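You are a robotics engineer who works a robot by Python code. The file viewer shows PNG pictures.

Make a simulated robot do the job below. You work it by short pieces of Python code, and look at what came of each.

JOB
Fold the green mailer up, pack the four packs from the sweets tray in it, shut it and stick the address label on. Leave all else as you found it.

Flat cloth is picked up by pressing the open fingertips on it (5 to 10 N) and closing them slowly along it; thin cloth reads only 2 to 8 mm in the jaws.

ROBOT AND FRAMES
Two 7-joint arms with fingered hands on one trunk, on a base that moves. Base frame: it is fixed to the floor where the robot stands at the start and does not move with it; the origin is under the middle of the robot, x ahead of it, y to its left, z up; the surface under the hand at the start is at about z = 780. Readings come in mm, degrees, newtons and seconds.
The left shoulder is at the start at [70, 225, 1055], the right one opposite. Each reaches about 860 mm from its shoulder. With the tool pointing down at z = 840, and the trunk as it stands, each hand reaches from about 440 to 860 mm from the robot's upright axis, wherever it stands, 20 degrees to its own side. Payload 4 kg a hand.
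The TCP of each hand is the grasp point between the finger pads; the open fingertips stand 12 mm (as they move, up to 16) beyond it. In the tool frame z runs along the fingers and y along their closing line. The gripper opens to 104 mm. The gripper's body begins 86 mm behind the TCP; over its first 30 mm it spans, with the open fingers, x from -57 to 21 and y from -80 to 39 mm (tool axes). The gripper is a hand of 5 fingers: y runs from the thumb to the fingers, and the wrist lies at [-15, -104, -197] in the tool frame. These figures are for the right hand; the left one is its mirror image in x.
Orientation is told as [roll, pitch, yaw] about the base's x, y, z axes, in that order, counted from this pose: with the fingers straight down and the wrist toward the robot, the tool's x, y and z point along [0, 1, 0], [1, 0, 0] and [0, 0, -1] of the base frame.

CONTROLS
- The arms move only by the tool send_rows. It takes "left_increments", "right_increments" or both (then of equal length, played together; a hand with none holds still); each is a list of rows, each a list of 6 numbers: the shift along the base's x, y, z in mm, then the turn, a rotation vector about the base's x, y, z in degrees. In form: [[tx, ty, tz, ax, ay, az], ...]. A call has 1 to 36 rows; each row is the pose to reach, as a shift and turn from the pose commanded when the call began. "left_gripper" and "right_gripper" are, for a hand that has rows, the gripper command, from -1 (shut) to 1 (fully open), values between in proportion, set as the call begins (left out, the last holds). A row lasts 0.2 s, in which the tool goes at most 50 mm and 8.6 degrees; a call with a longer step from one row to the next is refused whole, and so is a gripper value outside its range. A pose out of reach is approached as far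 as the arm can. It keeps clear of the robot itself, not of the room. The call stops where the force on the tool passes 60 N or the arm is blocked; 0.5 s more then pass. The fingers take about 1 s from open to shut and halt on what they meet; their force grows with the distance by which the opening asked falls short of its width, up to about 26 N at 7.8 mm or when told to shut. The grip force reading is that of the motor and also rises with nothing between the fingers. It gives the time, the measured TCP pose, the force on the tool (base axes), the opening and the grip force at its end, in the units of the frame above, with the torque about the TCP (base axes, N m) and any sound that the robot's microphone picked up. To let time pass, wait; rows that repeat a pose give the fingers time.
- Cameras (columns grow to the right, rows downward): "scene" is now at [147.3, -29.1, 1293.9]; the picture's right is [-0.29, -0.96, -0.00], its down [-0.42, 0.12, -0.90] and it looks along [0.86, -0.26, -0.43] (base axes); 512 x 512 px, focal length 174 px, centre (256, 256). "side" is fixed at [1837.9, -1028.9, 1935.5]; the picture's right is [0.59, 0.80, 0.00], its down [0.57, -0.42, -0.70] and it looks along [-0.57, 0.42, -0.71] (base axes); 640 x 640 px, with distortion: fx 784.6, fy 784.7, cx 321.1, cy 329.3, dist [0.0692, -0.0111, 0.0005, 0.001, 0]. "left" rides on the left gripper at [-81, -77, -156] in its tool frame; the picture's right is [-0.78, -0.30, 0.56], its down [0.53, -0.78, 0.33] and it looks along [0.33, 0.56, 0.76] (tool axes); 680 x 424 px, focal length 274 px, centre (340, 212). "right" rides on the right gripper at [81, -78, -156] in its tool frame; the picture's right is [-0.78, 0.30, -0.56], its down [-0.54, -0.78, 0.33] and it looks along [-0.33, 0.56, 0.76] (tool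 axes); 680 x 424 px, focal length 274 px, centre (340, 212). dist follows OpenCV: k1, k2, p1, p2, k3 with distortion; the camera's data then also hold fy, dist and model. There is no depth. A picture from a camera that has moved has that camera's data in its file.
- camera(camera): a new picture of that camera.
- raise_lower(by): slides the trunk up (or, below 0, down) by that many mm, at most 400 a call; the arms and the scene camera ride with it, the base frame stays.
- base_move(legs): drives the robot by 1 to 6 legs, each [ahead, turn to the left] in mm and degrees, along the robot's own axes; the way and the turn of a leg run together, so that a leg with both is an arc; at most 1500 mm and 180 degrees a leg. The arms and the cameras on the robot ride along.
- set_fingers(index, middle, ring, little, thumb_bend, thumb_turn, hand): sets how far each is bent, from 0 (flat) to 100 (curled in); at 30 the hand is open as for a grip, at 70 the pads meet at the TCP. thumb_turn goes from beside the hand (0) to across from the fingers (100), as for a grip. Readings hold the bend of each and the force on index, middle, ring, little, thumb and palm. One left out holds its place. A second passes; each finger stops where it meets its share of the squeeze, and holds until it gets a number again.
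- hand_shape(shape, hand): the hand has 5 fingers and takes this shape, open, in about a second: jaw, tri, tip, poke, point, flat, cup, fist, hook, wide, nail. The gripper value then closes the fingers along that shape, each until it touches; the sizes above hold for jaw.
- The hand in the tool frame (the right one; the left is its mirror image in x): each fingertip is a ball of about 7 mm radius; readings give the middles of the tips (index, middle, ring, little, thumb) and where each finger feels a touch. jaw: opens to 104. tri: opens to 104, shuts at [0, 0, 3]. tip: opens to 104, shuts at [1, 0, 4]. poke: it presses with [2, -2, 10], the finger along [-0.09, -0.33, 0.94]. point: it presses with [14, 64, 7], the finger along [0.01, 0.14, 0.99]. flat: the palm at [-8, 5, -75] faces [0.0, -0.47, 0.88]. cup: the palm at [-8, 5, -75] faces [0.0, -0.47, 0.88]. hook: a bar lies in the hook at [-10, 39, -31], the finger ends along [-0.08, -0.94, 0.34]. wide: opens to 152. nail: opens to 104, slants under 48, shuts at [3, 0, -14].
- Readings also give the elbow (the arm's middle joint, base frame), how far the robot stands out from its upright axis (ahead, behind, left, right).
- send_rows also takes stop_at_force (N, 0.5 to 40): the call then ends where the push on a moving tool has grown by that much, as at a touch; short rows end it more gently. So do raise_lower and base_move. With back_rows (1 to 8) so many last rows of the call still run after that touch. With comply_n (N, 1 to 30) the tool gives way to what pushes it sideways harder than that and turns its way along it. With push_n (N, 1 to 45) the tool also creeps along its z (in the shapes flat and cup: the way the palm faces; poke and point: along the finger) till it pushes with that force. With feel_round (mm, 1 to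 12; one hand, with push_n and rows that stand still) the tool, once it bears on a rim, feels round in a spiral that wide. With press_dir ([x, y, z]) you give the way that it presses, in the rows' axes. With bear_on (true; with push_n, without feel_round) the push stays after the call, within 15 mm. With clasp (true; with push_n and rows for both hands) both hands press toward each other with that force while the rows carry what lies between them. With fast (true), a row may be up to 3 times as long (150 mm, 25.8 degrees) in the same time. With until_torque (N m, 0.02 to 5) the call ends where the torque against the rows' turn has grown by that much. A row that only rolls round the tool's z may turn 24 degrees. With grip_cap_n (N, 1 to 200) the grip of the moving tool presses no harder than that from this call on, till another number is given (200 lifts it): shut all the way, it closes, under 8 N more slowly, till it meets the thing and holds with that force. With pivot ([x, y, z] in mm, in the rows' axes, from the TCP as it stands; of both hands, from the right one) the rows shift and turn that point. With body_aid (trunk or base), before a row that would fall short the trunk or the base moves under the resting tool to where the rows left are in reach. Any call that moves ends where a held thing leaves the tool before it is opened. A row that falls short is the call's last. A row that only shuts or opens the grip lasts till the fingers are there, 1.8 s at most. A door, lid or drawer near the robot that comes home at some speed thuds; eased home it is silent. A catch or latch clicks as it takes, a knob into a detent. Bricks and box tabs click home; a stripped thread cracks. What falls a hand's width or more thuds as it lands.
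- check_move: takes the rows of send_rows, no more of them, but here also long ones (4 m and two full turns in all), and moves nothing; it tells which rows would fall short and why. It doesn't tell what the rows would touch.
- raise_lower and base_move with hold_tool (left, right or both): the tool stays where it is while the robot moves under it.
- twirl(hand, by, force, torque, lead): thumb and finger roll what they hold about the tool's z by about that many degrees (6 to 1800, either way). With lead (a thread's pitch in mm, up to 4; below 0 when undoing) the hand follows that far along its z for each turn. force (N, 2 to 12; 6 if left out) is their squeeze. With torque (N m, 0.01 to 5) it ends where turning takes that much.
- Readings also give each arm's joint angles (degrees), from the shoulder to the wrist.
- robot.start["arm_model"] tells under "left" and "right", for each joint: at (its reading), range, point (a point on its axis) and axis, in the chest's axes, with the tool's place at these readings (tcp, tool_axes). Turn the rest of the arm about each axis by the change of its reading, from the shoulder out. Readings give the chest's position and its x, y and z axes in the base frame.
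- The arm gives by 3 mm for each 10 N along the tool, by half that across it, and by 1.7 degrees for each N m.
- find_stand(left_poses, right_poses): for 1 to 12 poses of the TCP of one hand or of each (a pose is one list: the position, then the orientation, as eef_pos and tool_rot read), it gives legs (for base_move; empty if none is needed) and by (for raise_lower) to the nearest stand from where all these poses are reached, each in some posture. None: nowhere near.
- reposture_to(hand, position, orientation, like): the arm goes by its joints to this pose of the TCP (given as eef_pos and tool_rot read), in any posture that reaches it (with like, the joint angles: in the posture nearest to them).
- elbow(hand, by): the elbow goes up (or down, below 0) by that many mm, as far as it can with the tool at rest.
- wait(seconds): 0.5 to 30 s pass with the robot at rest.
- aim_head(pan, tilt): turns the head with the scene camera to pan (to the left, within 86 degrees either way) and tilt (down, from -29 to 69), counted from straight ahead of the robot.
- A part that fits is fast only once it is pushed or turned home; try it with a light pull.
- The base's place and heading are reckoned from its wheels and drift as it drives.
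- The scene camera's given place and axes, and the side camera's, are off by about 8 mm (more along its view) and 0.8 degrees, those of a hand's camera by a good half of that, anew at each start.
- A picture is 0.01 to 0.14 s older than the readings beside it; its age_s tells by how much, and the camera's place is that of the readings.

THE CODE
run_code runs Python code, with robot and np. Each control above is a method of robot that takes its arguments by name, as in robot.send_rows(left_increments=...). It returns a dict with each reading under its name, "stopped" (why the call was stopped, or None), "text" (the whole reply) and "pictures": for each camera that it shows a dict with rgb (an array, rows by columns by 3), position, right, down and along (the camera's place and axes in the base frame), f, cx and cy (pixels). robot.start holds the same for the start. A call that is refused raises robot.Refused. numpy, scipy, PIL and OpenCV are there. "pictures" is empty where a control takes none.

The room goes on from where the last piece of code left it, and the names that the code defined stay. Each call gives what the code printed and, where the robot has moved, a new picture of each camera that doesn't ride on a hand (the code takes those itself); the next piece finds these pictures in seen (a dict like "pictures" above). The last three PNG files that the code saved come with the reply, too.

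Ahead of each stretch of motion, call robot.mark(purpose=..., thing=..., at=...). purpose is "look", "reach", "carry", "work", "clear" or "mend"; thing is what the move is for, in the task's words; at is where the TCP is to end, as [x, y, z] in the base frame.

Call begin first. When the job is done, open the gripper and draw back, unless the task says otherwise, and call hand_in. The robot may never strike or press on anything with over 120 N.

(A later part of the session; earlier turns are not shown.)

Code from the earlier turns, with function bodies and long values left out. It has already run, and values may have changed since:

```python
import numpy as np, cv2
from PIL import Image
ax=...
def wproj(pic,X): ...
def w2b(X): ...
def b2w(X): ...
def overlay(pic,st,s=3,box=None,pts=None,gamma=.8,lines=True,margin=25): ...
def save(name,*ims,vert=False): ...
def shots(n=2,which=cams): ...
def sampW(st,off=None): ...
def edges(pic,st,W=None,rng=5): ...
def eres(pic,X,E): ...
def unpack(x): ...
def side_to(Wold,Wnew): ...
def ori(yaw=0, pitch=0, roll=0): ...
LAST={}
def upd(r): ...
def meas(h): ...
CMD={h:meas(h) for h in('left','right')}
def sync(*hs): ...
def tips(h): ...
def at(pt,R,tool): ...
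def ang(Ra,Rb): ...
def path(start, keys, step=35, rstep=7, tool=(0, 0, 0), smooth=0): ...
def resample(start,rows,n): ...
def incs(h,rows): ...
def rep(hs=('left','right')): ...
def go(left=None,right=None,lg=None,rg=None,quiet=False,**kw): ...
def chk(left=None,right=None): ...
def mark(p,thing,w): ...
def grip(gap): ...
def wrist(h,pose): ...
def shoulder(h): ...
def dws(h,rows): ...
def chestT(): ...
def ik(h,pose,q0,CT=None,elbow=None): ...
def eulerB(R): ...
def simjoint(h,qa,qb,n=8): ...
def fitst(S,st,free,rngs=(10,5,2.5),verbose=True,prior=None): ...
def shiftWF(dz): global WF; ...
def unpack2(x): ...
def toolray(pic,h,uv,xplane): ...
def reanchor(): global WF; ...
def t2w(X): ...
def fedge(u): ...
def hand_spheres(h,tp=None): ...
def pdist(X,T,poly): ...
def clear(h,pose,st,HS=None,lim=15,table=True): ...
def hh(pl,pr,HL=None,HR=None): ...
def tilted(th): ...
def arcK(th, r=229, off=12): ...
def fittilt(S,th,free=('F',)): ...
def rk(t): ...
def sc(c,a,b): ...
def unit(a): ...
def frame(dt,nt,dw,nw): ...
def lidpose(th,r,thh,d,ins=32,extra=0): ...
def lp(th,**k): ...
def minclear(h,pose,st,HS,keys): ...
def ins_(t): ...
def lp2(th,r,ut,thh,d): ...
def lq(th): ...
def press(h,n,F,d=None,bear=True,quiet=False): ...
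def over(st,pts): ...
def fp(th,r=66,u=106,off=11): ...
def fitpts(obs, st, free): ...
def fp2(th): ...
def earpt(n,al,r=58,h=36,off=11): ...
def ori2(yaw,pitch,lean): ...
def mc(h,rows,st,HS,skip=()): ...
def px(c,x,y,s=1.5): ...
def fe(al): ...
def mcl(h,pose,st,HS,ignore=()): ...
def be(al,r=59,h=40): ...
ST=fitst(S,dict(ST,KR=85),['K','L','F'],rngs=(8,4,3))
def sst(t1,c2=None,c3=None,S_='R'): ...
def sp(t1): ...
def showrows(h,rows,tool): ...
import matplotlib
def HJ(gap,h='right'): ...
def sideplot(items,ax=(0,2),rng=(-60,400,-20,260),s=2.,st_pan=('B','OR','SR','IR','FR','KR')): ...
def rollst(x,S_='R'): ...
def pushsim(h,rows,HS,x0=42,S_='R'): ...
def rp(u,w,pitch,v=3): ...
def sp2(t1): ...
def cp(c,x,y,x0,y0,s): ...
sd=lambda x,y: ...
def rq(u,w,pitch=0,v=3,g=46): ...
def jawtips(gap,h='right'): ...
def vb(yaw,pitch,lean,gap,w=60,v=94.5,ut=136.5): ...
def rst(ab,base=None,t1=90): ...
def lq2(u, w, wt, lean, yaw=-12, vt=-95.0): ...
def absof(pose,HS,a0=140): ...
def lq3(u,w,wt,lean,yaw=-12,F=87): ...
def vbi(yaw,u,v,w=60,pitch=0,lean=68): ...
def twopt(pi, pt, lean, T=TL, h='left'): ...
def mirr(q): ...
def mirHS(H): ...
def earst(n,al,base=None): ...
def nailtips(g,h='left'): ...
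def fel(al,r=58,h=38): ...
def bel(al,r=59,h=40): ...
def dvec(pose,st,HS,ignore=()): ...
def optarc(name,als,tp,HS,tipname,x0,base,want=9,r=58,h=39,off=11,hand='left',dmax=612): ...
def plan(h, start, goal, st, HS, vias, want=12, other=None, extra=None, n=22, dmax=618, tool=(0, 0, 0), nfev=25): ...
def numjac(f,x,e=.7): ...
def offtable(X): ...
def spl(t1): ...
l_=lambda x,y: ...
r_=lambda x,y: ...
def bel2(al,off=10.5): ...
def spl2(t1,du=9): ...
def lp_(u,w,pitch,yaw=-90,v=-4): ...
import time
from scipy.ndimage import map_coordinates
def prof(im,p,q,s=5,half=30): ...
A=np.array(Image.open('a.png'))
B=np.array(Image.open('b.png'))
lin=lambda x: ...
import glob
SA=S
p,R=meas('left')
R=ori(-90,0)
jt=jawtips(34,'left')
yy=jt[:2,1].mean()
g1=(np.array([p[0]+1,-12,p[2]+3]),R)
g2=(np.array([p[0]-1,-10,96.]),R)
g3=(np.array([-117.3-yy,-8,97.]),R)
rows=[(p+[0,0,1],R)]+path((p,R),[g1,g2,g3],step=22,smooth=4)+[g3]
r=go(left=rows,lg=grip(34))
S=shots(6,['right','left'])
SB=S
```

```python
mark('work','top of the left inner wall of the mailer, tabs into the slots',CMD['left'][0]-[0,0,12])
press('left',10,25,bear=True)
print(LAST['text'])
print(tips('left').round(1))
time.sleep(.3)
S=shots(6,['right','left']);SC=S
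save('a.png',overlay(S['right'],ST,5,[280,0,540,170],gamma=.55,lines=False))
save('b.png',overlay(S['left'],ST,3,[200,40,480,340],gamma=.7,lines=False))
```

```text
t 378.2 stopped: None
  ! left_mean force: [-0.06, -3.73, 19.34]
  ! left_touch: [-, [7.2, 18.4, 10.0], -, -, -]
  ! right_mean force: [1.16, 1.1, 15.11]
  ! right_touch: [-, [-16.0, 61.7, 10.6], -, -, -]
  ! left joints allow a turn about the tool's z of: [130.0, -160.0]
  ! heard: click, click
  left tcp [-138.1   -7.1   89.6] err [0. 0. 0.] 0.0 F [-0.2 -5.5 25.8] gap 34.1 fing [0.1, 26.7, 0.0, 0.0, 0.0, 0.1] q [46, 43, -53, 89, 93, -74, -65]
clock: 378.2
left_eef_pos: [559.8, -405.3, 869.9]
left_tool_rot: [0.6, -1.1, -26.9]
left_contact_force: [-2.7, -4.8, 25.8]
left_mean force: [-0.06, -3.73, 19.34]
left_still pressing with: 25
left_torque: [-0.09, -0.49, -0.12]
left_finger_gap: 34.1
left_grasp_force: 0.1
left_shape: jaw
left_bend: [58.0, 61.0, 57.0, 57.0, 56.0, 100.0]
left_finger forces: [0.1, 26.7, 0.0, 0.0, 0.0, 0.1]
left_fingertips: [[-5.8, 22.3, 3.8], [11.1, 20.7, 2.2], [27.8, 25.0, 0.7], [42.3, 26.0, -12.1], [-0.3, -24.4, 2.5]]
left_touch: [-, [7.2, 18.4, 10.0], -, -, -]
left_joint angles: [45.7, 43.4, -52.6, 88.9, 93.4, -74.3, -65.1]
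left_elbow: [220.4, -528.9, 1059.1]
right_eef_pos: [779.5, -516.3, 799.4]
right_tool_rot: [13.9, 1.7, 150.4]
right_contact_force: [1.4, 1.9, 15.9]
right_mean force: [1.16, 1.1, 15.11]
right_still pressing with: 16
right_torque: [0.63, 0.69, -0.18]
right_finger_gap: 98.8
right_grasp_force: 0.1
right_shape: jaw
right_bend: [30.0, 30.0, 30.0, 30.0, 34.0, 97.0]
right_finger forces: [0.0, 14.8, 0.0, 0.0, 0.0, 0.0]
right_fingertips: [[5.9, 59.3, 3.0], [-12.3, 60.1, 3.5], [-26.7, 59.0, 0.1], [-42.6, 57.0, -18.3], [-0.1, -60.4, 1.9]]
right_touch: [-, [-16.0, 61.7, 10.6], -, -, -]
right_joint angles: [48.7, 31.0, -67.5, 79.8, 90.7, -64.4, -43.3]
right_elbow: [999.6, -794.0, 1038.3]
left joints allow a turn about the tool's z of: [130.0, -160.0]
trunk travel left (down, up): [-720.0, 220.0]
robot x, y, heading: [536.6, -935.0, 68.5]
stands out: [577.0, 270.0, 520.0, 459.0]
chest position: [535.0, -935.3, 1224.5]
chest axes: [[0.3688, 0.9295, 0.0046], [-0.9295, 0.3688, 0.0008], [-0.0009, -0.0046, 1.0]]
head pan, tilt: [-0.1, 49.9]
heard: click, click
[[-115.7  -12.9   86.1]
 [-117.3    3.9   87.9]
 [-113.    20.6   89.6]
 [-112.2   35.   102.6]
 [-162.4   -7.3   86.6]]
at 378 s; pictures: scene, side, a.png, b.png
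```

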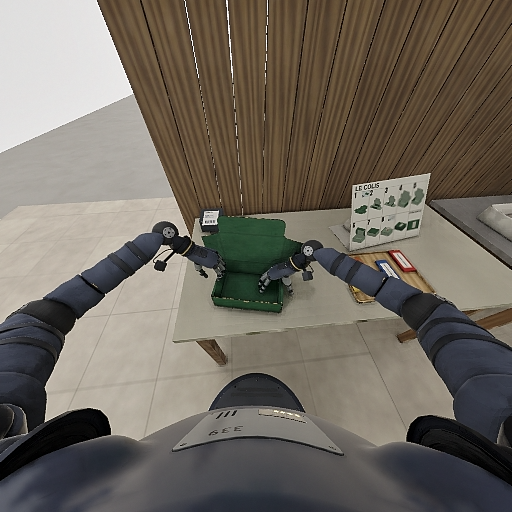

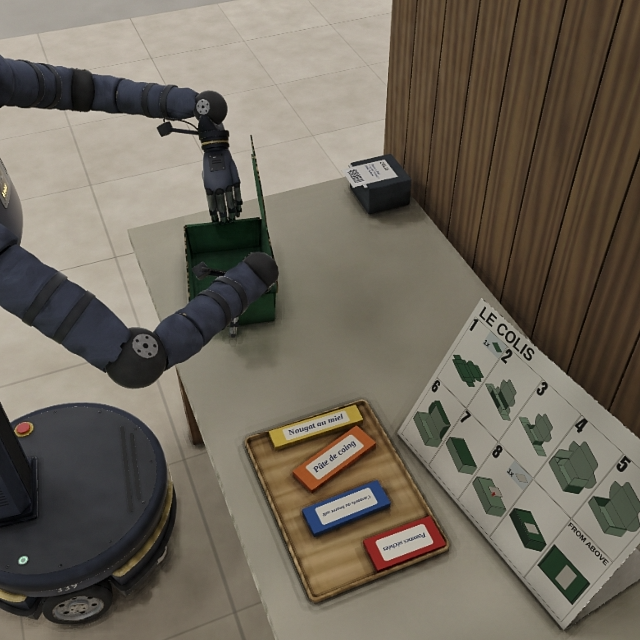

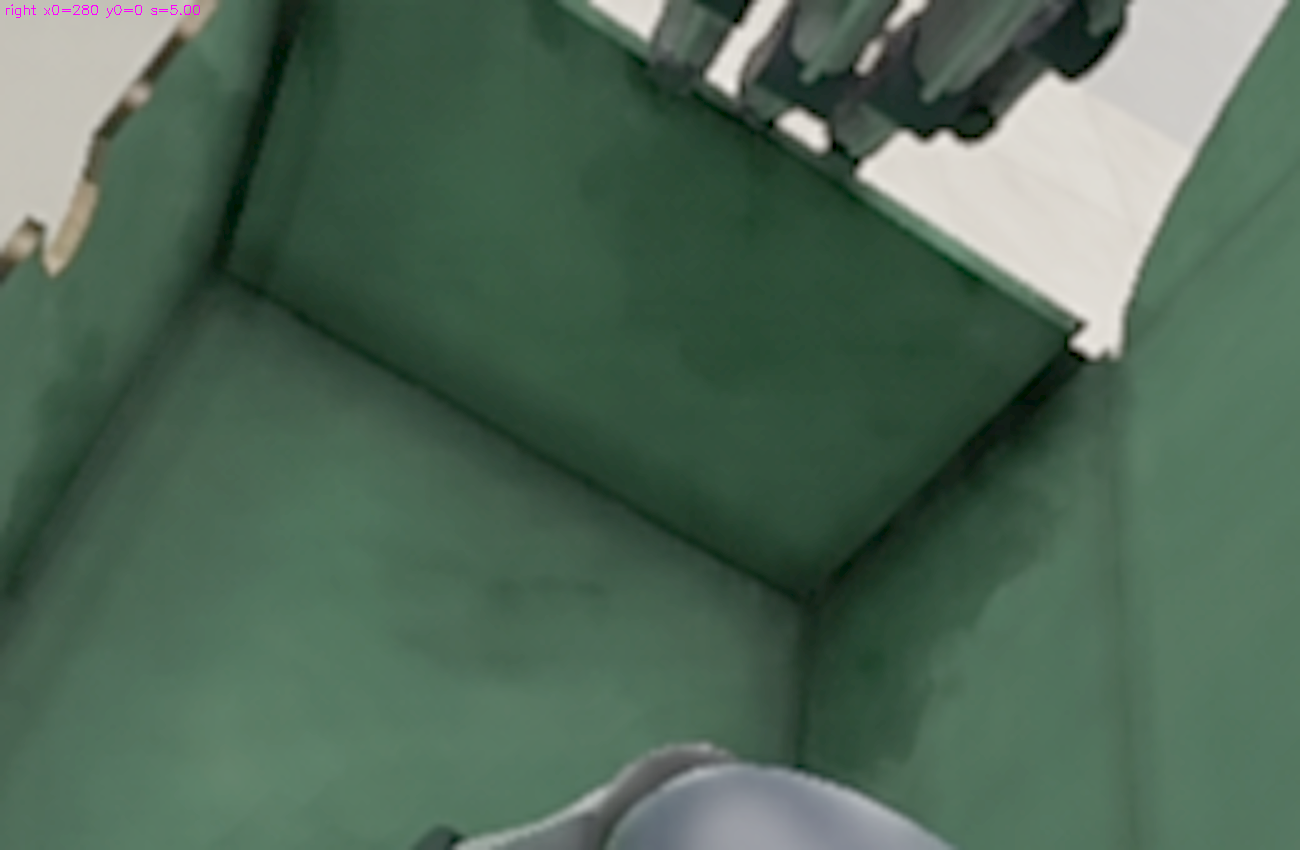

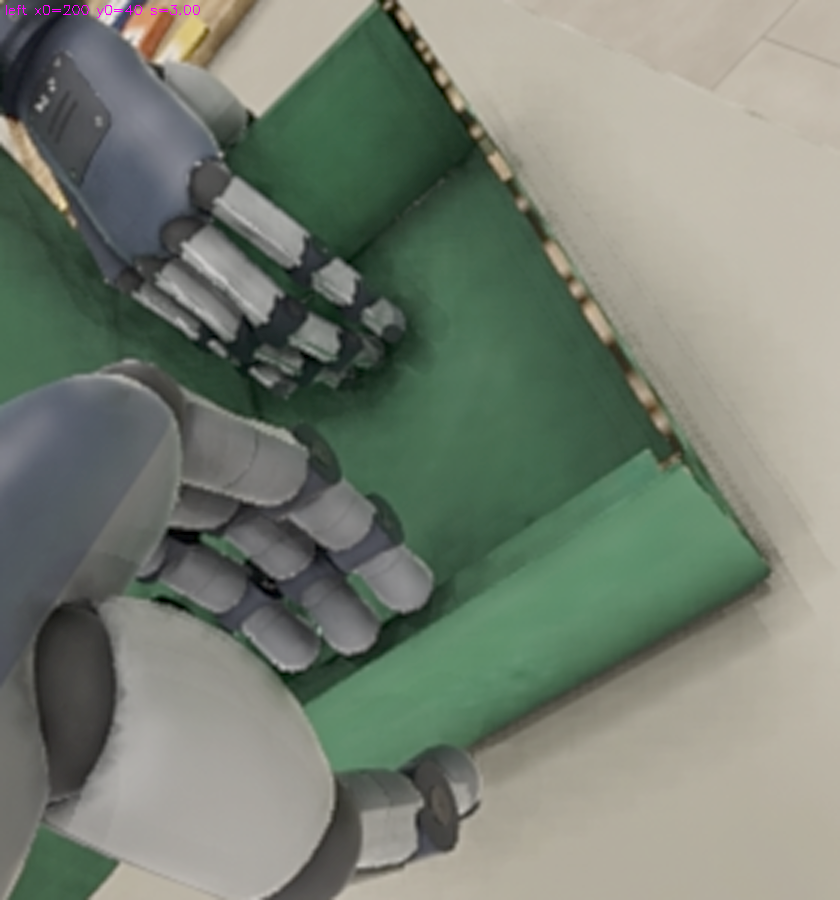

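```python
ST.update(OL=90,SL=90,IL=90)
pr,Rr=meas('right');print(pr.round(1))
R=ori(90,0);jt=jawtips(34,'right');print(jt.round(1))
g1=(np.array([118,-6,38.]),ori(90,-2,10));g2=(np.array([124,-7,94.]),ori(90,0,2));g3=(np.array([118.8+24,-8,97.]),R)
sync('right')
rows=path(CMD['right'],[g1,g2,g3],step=24,smooth=4)+[g3]
chk(right=rows)
for q in rows: print(q[0].round(0),mcl('right',q,ST,HJ(34,'right')),hh(meas('left'),q,HJ(34,'left'),HJ(34,'right')))
```

```text
[108.1  -7.3  19.1]
[[  6.   24.    3.7]
 [-11.   24.    4. ]
 [-27.3  25.    0. ]
 [-42.3  25.4 -14.3]
 [  0.  -25.    2.7]]
check: every row is in reach
right fingertips at the last pose, as now bent (base frame): [[756.0, -512.0, 861.0], [764.0, -497.0, 860.0], [771.0, -483.0, 864.0], [779.0, -468.0, 882.0], [865.0, -560.0, 867.0]]
[118.  -6.  41.] (7.3, 'thumb_tip', 'OR') (148, 'ring', 'ring')
[121.  -6.  64.] (9.9, 'thumb_tip', 'OR') (144, 'ring', 'ring')
[123.  -7.  88.] (9.3, 'middle_tip', 'IR') (145, 'ring', 'ring')
[143.  -8.  97.] (2.3, 'middle_tip', 'SR') (164, 'ring', 'ring')
[143.  -8.  97.] (2.3, 'middle_tip', 'SR') (164, 'ring', 'ring')
at 378 s; pictures: scene, side
```

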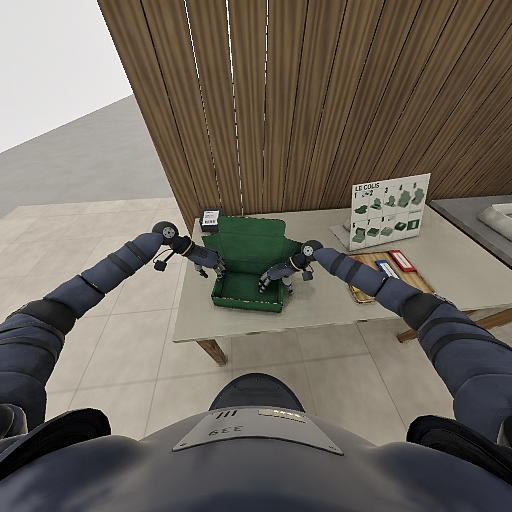

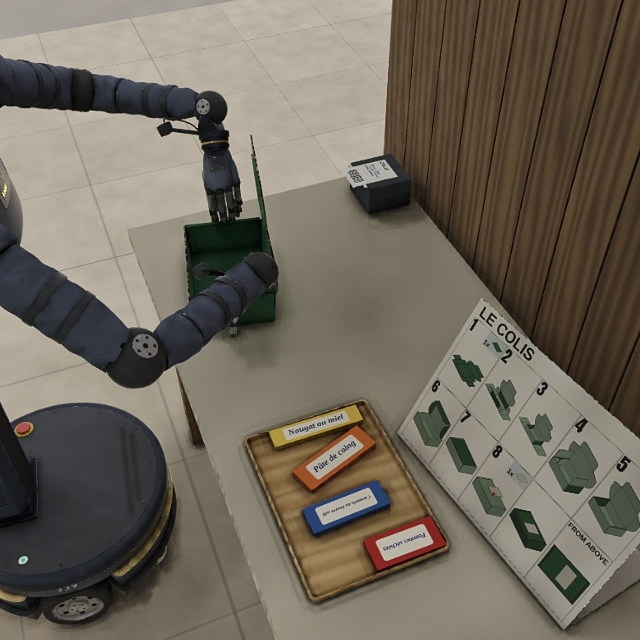

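```python
g2=(np.array([125,-7,99.]),ori(90,0,2));g3=(np.array([118.8+24,-8,98.]),R)
rows=path(CMD['right'],[g1,g2,g3],step=20,smooth=4)+[g3]
mark('reach','top of the right inner wall of the mailer',g3[0])
r=go(right=rows,rg=grip(34))
print(tips('right').round(1))
time.sleep(.3)
S=shots(6,['right','left']);SD=S
save('a.png',overlay(S['left'],ST,5,[200,0,420,170],gamma=.55,lines=False))
m=overlay(SB['left'],ST,3,[200,40,480,340],gamma=.7,lines=False)[:,::-1]
save('b.png',overlay(S['right'],ST,3,[200,40,480,340],gamma=.7,lines=False),m)
```

```text
t 380.2 stopped: None
  ! left_touch: [-, [8.4, 21.7, 10.7], -, -, -]
  ! right_touch: [[6.1, 23.4, 8.2], [-11.5, 24.6, 8.3], [-31.4, 23.2, 8.3], -, -]
  ! right joints allow a turn about the tool's z of: [120.0, -150.0]
  right tcp [143.5 -11.3  91. ] err [ 0.7 -3.3 -7. ] 2.3 F [-3.5  0.   1.9] gap 37.4 fing [2.2, 0.7, 1.2, 0.1, 0.0, 0.0] q [51, 43, -65, 101, 84, -63, -39]
[[116.5 -17.1  86. ]
 [117.1  -0.2  86.3]
 [119.4  15.9  88.6]
 [117.6  31.6 100.9]
 [165.4 -10.6  90.1]]
at 380 s; pictures: scene, side, a.png, b.png
```

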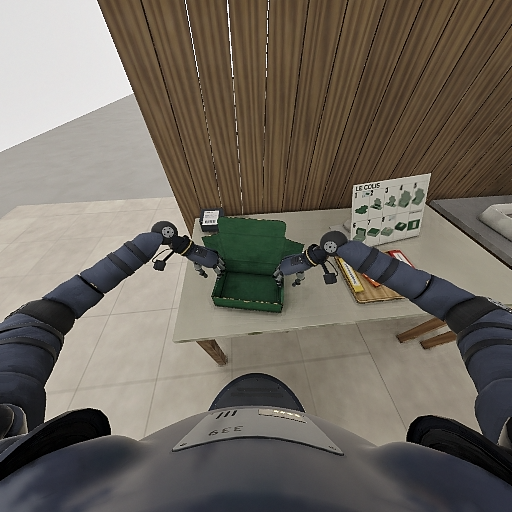

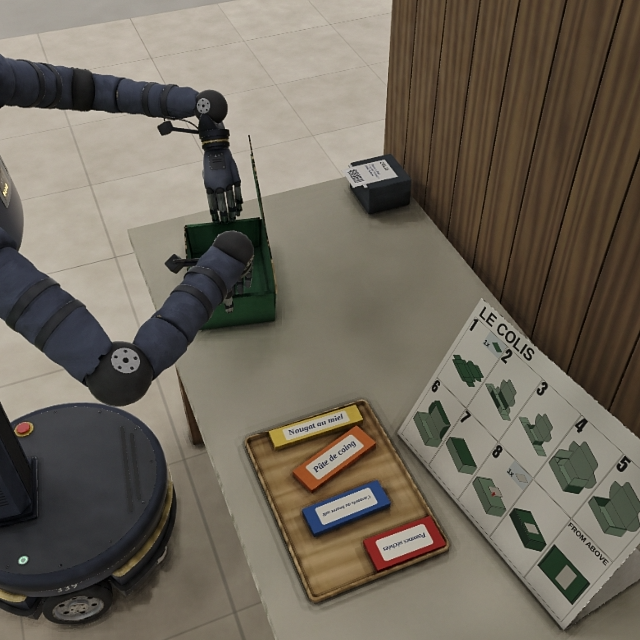

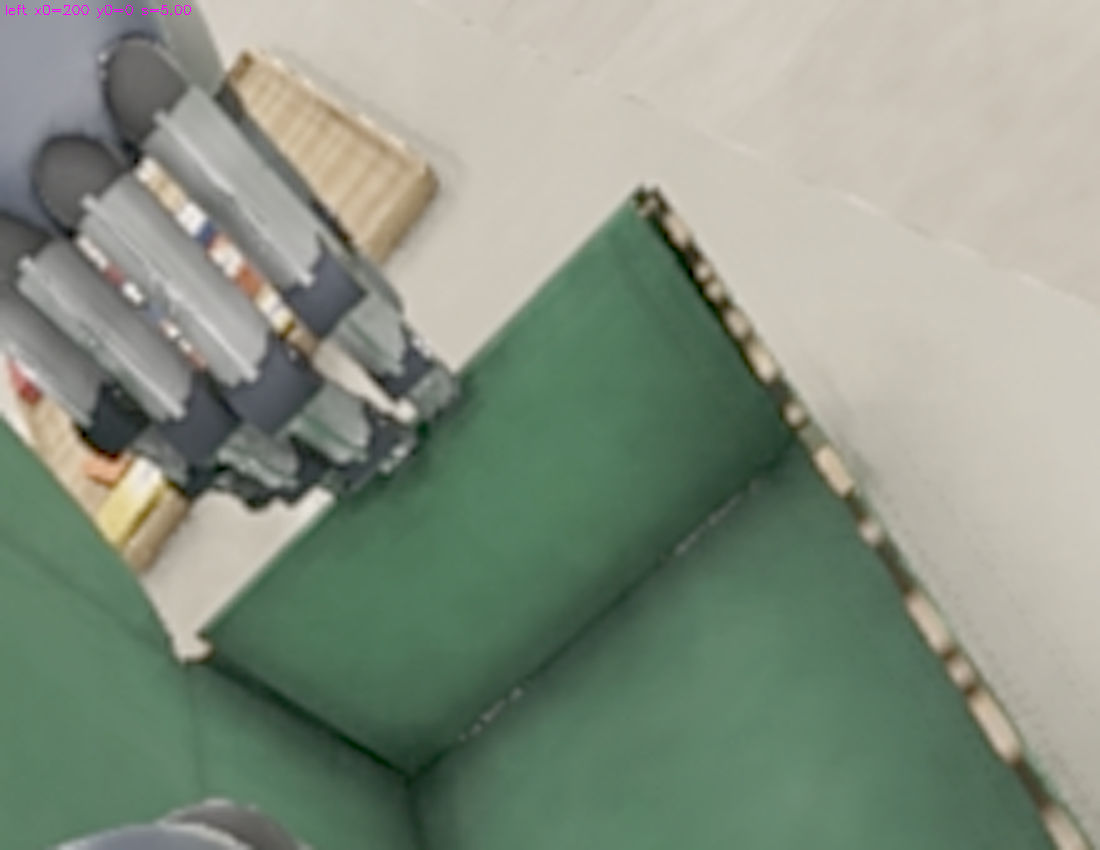

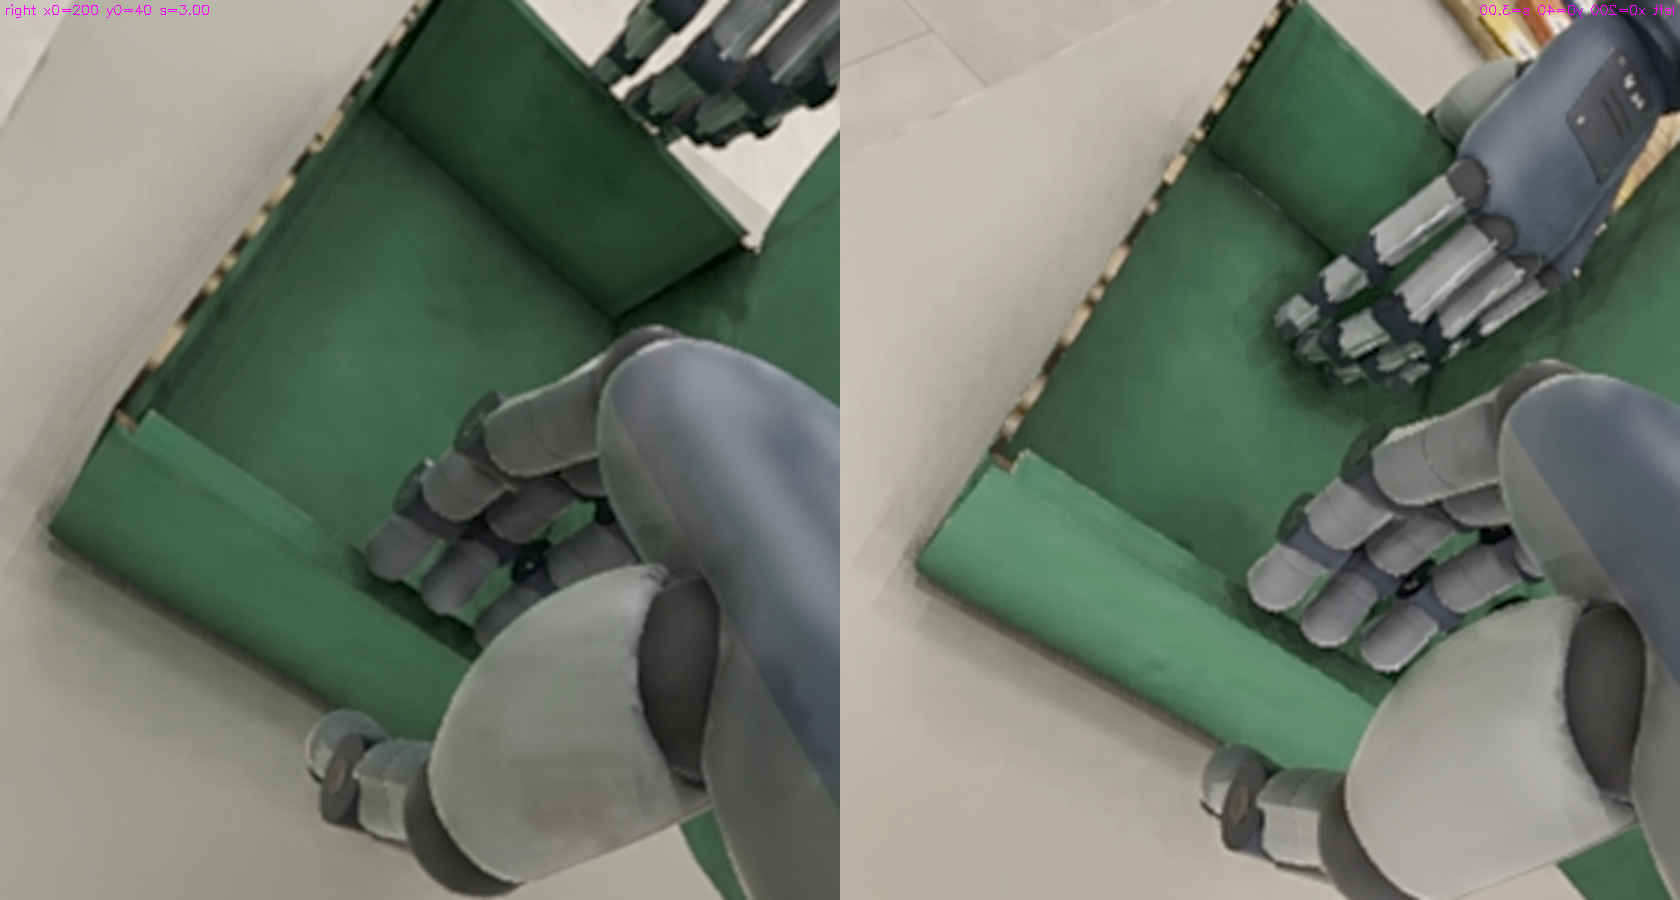

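```python
sync('right');p,Rc=CMD['right']
mark('work','top of the right inner wall of the mailer, tabs into the slots',p+[1,0,-3])
go(right=[(p+[0.5,0,5],Rc),(p+[1.0,0,5],Rc)],rg=grip(34),quiet=True)
print(tips('right').round(1))
tp=tips('right');du=119.0-tp[:2,0].mean();print(du)
p0,Rc=CMD['right'];CMD0=(p0,Rc)
q=(p0+[np.clip(du,-2,2),0,0],Rc)
r=go(right=[q]*10,push_n=25,press_dir=[0,0,-1])
print(tips('right').round(1))
time.sleep(.3)
S=shots(4,['right','left']);SE=S
save('a.png',overlay(S['left'],ST,5,[200,0,420,170],gamma=.55,lines=False),overlay(S['right'],ST,3,[200,40,480,340],gamma=.7,lines=False))
```

```text
[[121.9 -17.   87.2]
 [119.5  -0.   87.4]
 [120.9  15.8  92.1]
 [119.7  32.5 105. ]
 [170.2 -10.3  91. ]]
-1.7210376742177402
t 383.6 stopped: None
  ! left_mean force: [-0.48, -0.45, 24.46]
  ! left_touch: [[-9.8, 25.1, 12.3], [8.8, 24.5, 11.9], -, -, -]
  ! right_mean force: [-3.92, 0.68, 21.19]
  ! right_touch: [-, [-8.1, 16.9, 9.0], -, -, -]
  ! right joints allow a turn about the tool's z of: [120.0, -150.0]
  right tcp [140.3  -8.8  87. ] err [0. 0. 0.] 0.0 F [-0.1 -0.5 28. ] gap 34.2 fing [0.0, 26.5, 0.0, 0.1, 0.0, 0.0] q [50, 43, -64, 100, 84, -62, -40]
[[116.5 -14.8  82.6]
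 [120.3   2.6  84. ]
 [116.1  17.8  86.4]
 [115.3  34.3  99.6]
 [165.3  -8.3  83.7]]
at 384 s; pictures: scene, side, a.png
```

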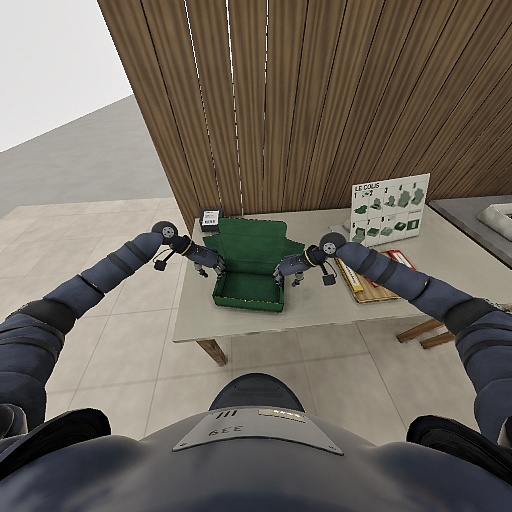

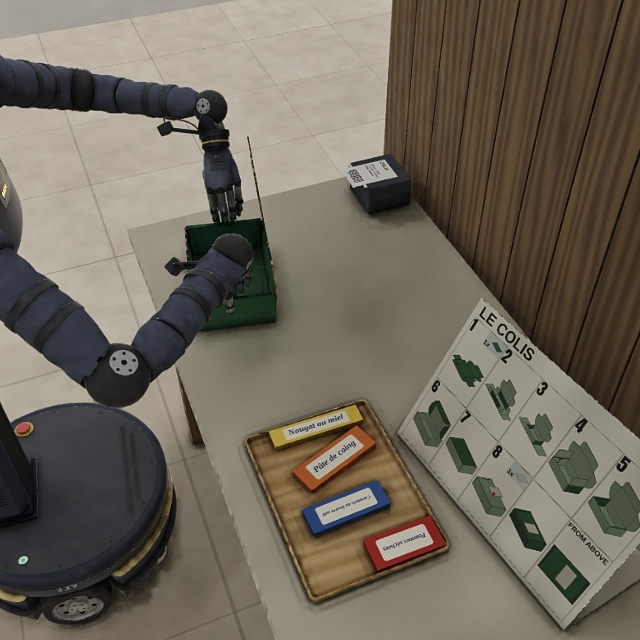

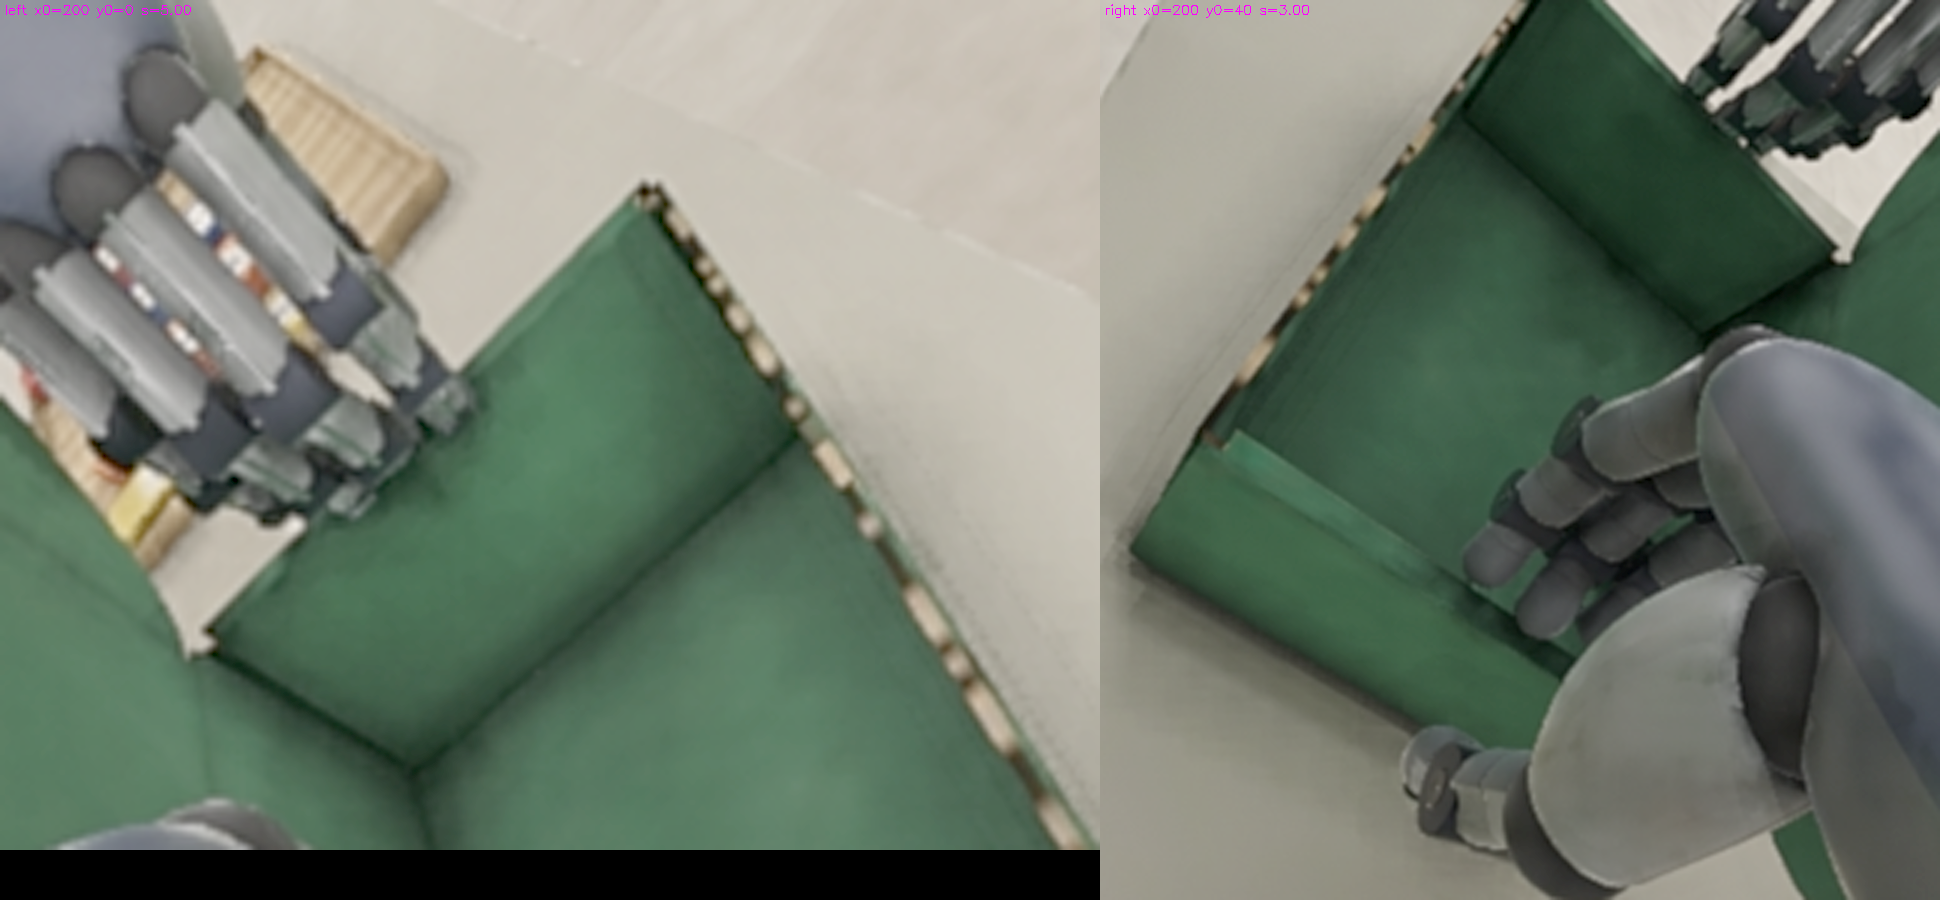

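```python
def samp(pic,P3):
    sh=P3.shape[:-1];uv=wproj(pic,P3.reshape(-1,3))
    return np.stack([map_coordinates(pic['rgb'][...,c].astype(float),[uv[:,1]-.5,uv[:,0]-.5],order=3).reshape(sh) for c in range(3)],-1)
def wallimg(pic,sg,u0=117,s=6):
    v=np.arange(-95,95,1/s);w=np.arange(95,-20,-1/s);V,W=np.meshgrid(v,w)
    im=samp(pic,np.stack([np.full_like(V,sg*u0),V,W],-1));im=(np.clip(im,0,255)/255)**.55*255;im=im.astype(np.uint8)
    for ww in(80,3):im[int((95-ww)*s),::8]=(255,0,0)
    return im
S=shots(8,['right','left']);SE=S
save('a.png',wallimg(S['left'],1,s=5),wallimg(S['right'],-1,s=5))
save('b.png',wallimg(SD['left'],1,s=5),wallimg(SB['right'],-1,s=5))
print(LAST['text'].split('\n')[-3:])
```

```text
['chest position: [532.9, -934.2, 1224.6]', 'chest axes: [[0.3694, 0.9293, 0.005], [-0.9293, 0.3694, 0.0003], [-0.0016, -0.0048, 1.0]]', 'head pan, tilt: [-0.1, 49.9]']
at 384 s; pictures: a.png, b.png
```

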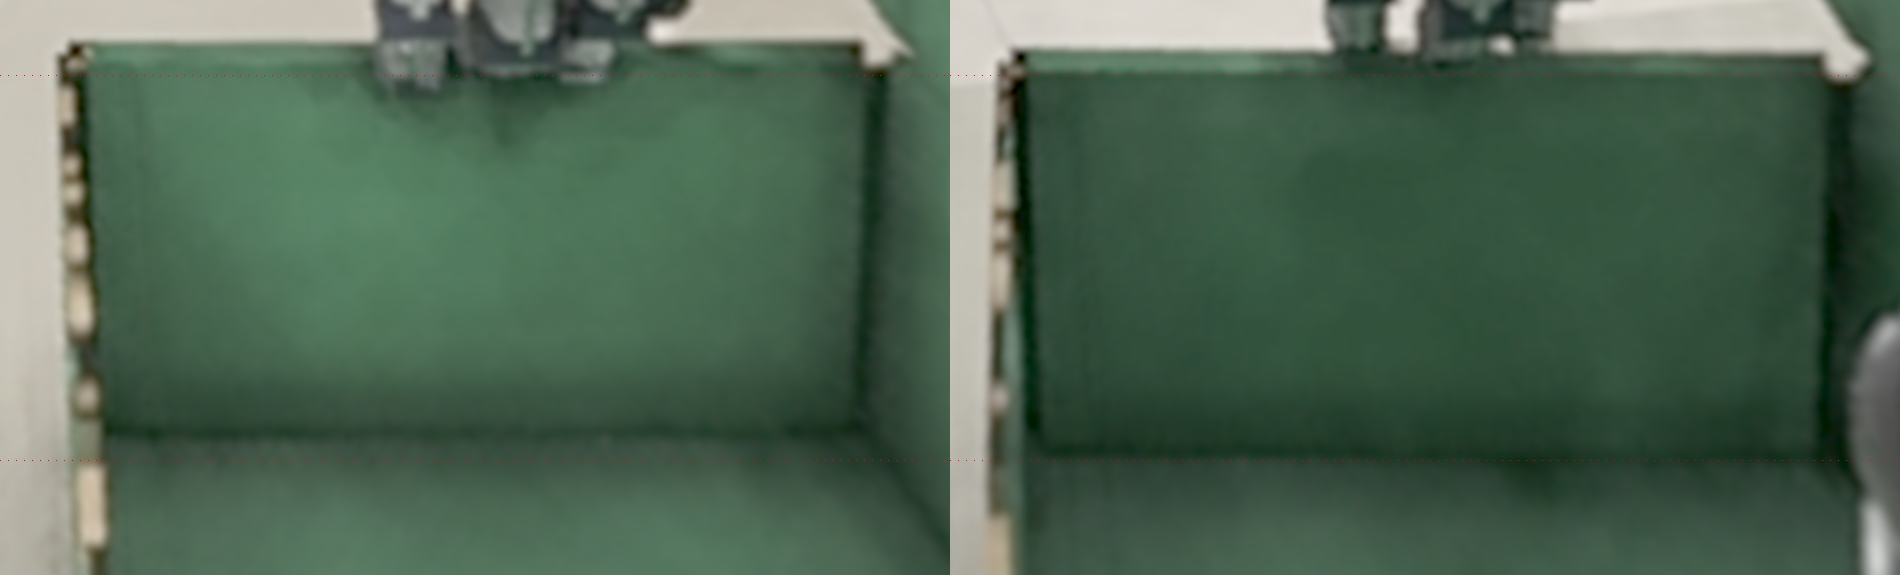

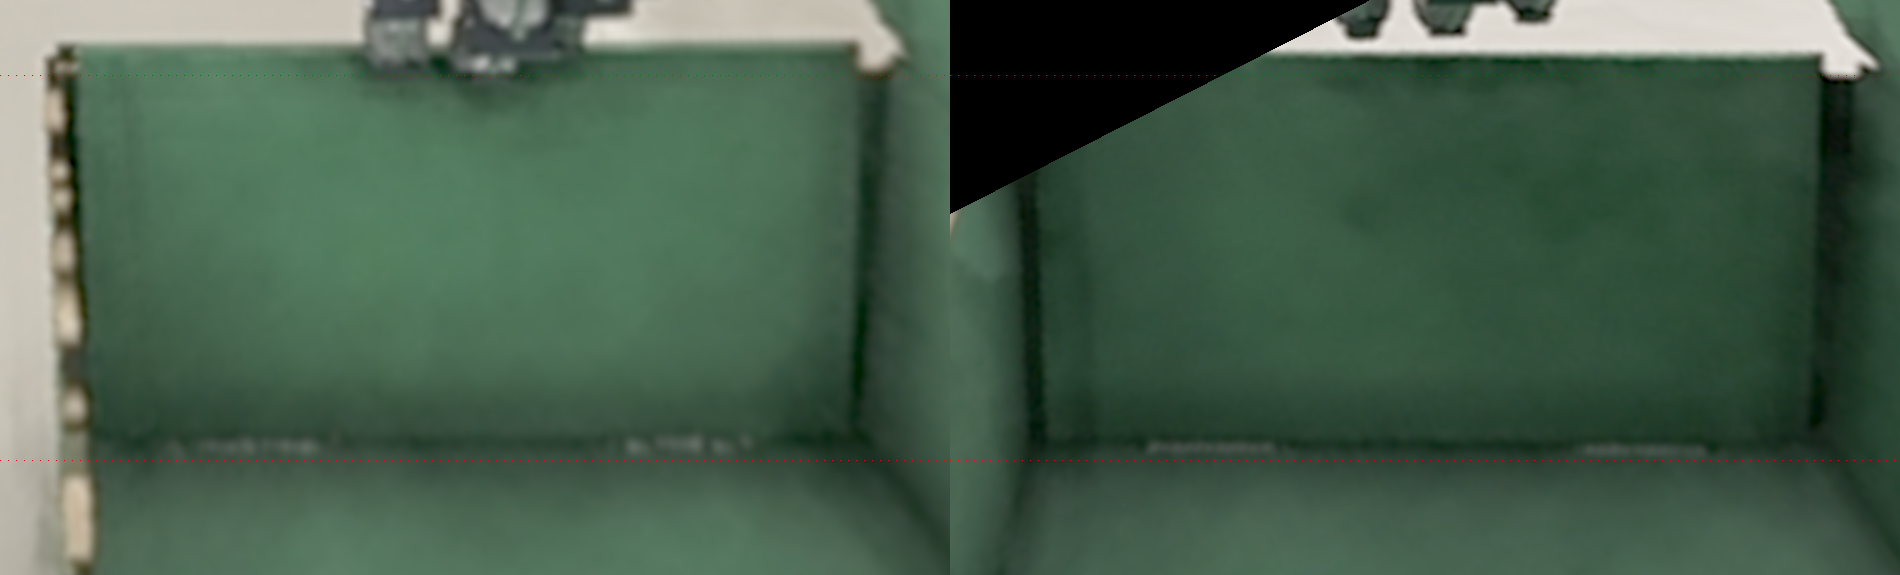

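```python
import matplotlib;matplotlib.use('Agg');import matplotlib.pyplot as plt
def wprof(pic,sg,vs):
    w=np.arange(95,-15,-.1);V,W=np.meshgrid(vs,w);return w,samp(pic,np.stack([np.full_like(V,sg*117),V,W],-1)).mean(1)
fig,ax=plt.subplots(2,3,figsize=(18,9))
for i,(sg,L) in enumerate([(1,[('SB',SB['left']),('SC',SC['left']),('SD',SD['left']),('SE',SE['left'])]),(-1,[('SA',SA['right']),('SB',SB['right']),('SC',SC['right']),('SD',SD['right']),('SE',SE['right'])])]):
    for nm,pic in L:
        w,P_=wprof(pic,sg,np.arange(-70,-45,1.) if sg>0 else np.arange(45,72,1.));ax[i,0].plot(w,P_[:,1],label=nm)
        w,P_=wprof(pic,sg,np.arange(-25,5,1.));ax[i,1].plot(w,P_[:,1],label=nm)
        w,P_=wprof(pic,sg,np.arange(-54,-35,1.));ax[i,2].plot(w,P_[:,0],label=nm)
    ax[i,0].set_xlim(72,92);ax[i,1].set_xlim(-6,16);ax[i,2].set_xlim(-6,16);ax[i,1].set_ylim(0,60);ax[i,2].set_ylim(0,40)
    for a_ in ax[i]:a_.grid();a_.legend()
plt.tight_layout();plt.savefig('a.png',dpi=90);plt.close()
```

```text
Traceback (most recent call last):
  File "code157", line 1, in <module>
    import matplotlib;matplotlib.use('Agg');import matplotlib.pyplot as plt
    ^^^^^^^^^^^^^^^^^
ModuleNotFoundError: No module named 'matplotlib'
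at 384 s; pictures: none, as the robot has not moved
```

```python
def wprof(pic,sg,vs):
    w=np.arange(95,-15,-.1);V,W=np.meshgrid(vs,w);return w,samp(pic,np.stack([np.full_like(V,sg*117),V,W],-1)).mean(1)
from scipy.ndimage import gaussian_filter1d as gf
def wallrep(nm,pic,sg):
    w,P_=wprof(pic,sg,np.arange(-70,-45,1.) if sg>0 else np.arange(45,72,1.));g=np.gradient(gf(P_[:,0],3));top=w[g[:250].argmin()]
    w,P_=wprof(pic,sg,np.arange(-25,5,1.));m=(w<14)&(w>-5);G=gf(P_[:,1],3);dark=w[m][G[m].argmin()];rise=w[m][np.gradient(G)[m].argmax()]
    w,P2=wprof(pic,sg,np.arange(-54,-35,1.));ex=gf(P2[:,0]-.55*P2[:,1],2);ex-=np.median(ex[m])
    print(nm,sg,'top %.1f dark %.1f rise %.1f height %.1f | tab at %.1f amp %.1f'%(top,dark,rise,top-rise,w[m][ex[m].argmax()],ex[m].max()),'cam',b2w(pic['position']).round(0))
for sg,L in [(1,[('SA',SA['left']),('SB',SB['left']),('SC',SC['left']),('SD',SD['left']),('SE',SE['left'])]),(-1,[('SA',SA['right']),('SB',SB['right']),('SC',SC['right']),('SD',SD['right']),('SE',SE['right'])])]:
    for nm,pic in L:wallrep(nm,pic,sg)
```

```text
SA 1 top 86.2 dark 7.6 rise 6.3 height 79.9 | tab at 6.8 amp 3.7 cam [-203.  -98.  187.]
SB 1 top 86.4 dark 5.9 rise 4.1 height 82.3 | tab at 5.2 amp 4.4 cam [-220.  -89.  251.]
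SC 1 top 86.9 dark 6.9 rise 5.3 height 81.6 | tab at 6.1 amp 4.4 cam [-221.  -93.  242.]
SD 1 top 86.4 dark 6.6 rise 4.9 height 81.5 | tab at 5.8 amp 4.8 cam [-224.  -92.  242.]
SE 1 top 86.8 dark 8.5 rise 6.9 height 79.9 | tab at -1.0 amp 0.5 cam [-222.  -92.  241.]
SA -1 top 85.1 dark 7.9 rise 5.5 height 79.6 | tab at 7.1 amp 7.3 cam [173. -45. 190.]
SB -1 top 84.4 dark 6.1 rise 4.6 height 79.8 | tab at 5.5 amp 6.0 cam [174. -42. 189.]
SC -1 top 84.7 dark 6.4 rise 4.8 height 79.9 | tab at -5.0 amp 1.7 cam [174. -46. 189.]
SD -1 top 84.2 dark 4.7 rise 2.8 height 81.4 | tab at -5.0 amp 3.1 cam [214. -84. 248.]
SE -1 top 84.8 dark 4.5 rise 2.7 height 82.1 | tab at -5.0 amp 3.0 cam [212. -85. 243.]
at 384 s; pictures: none, as the robot has not moved
```

```python
LAST.pop('heard',None)
r=upd(robot.wait(seconds=0.5));rep()
print(tips('right').round(1))
S=shots(6,['right','left']);SF=S
wallrep('SF',S['left'],1);wallrep('SF',S['right'],-1)
save('a.png',overlay(S['right'],ST,12,[200,165,290,245],gamma=.7,lines=False),overlay(S['left'],ST,12,[400,175,470,250],gamma=.7,lines=False))
save('b.png',overlay(SD['right'],ST,12,[200,165,290,245],gamma=.7,lines=False),overlay(SB['left'],ST,12,[400,175,470,250],gamma=.7,lines=False))
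```

```text
t 384.1 stopped: None
  ! left_mean force: [1.87, -2.06, 24.57]
  ! left_touch: [[-9.3, 24.0, 12.1], [9.4, 23.4, 10.6], -, -, -]
  ! right_mean force: [-2.4, 1.74, 1.69]
  ! right_touch: [[6.3, 20.8, 4.2], -, [-26.9, 19.9, 1.2], -, -]
  left tcp [-139.3   -3.7   89.7] err [2.  4.3 9.9] 1.7 F [ 1.8 -1.3 23.1] gap 35.1 fing [0.3, 23.9, 0.0, 0.0, 0.0, 0.1] q [46, 44, -52, 89, 94, -74, -65]
  right tcp [142.   -9.9  71.8] err [  1.7  -1.2 -15.2] 1.6 F [-3.   0.5  1.8] gap 36.4 fing [2.0, 0.0, 1.2, 0.1, 0.0, 0.0] q [49, 42, -65, 99, 83, -62, -40]
[[116.2 -17.1  66.9]
 [114.1  -0.   65.1]
 [115.5  16.4  69.2]
 [116.6  33.2  83.1]
 [167.1  -9.4  69.1]]
SF 1 top 89.1 dark 10.3 rise 8.6 height 80.5 | tab at 1.5 amp 0.3 cam [-220.  -90.  242.]
SF -1 top 82.6 dark 1.9 rise 0.2 height 82.4 | tab at -5.0 amp 2.6 cam [213. -84. 231.]
at 384 s; pictures: scene, side, a.png, b.png
```

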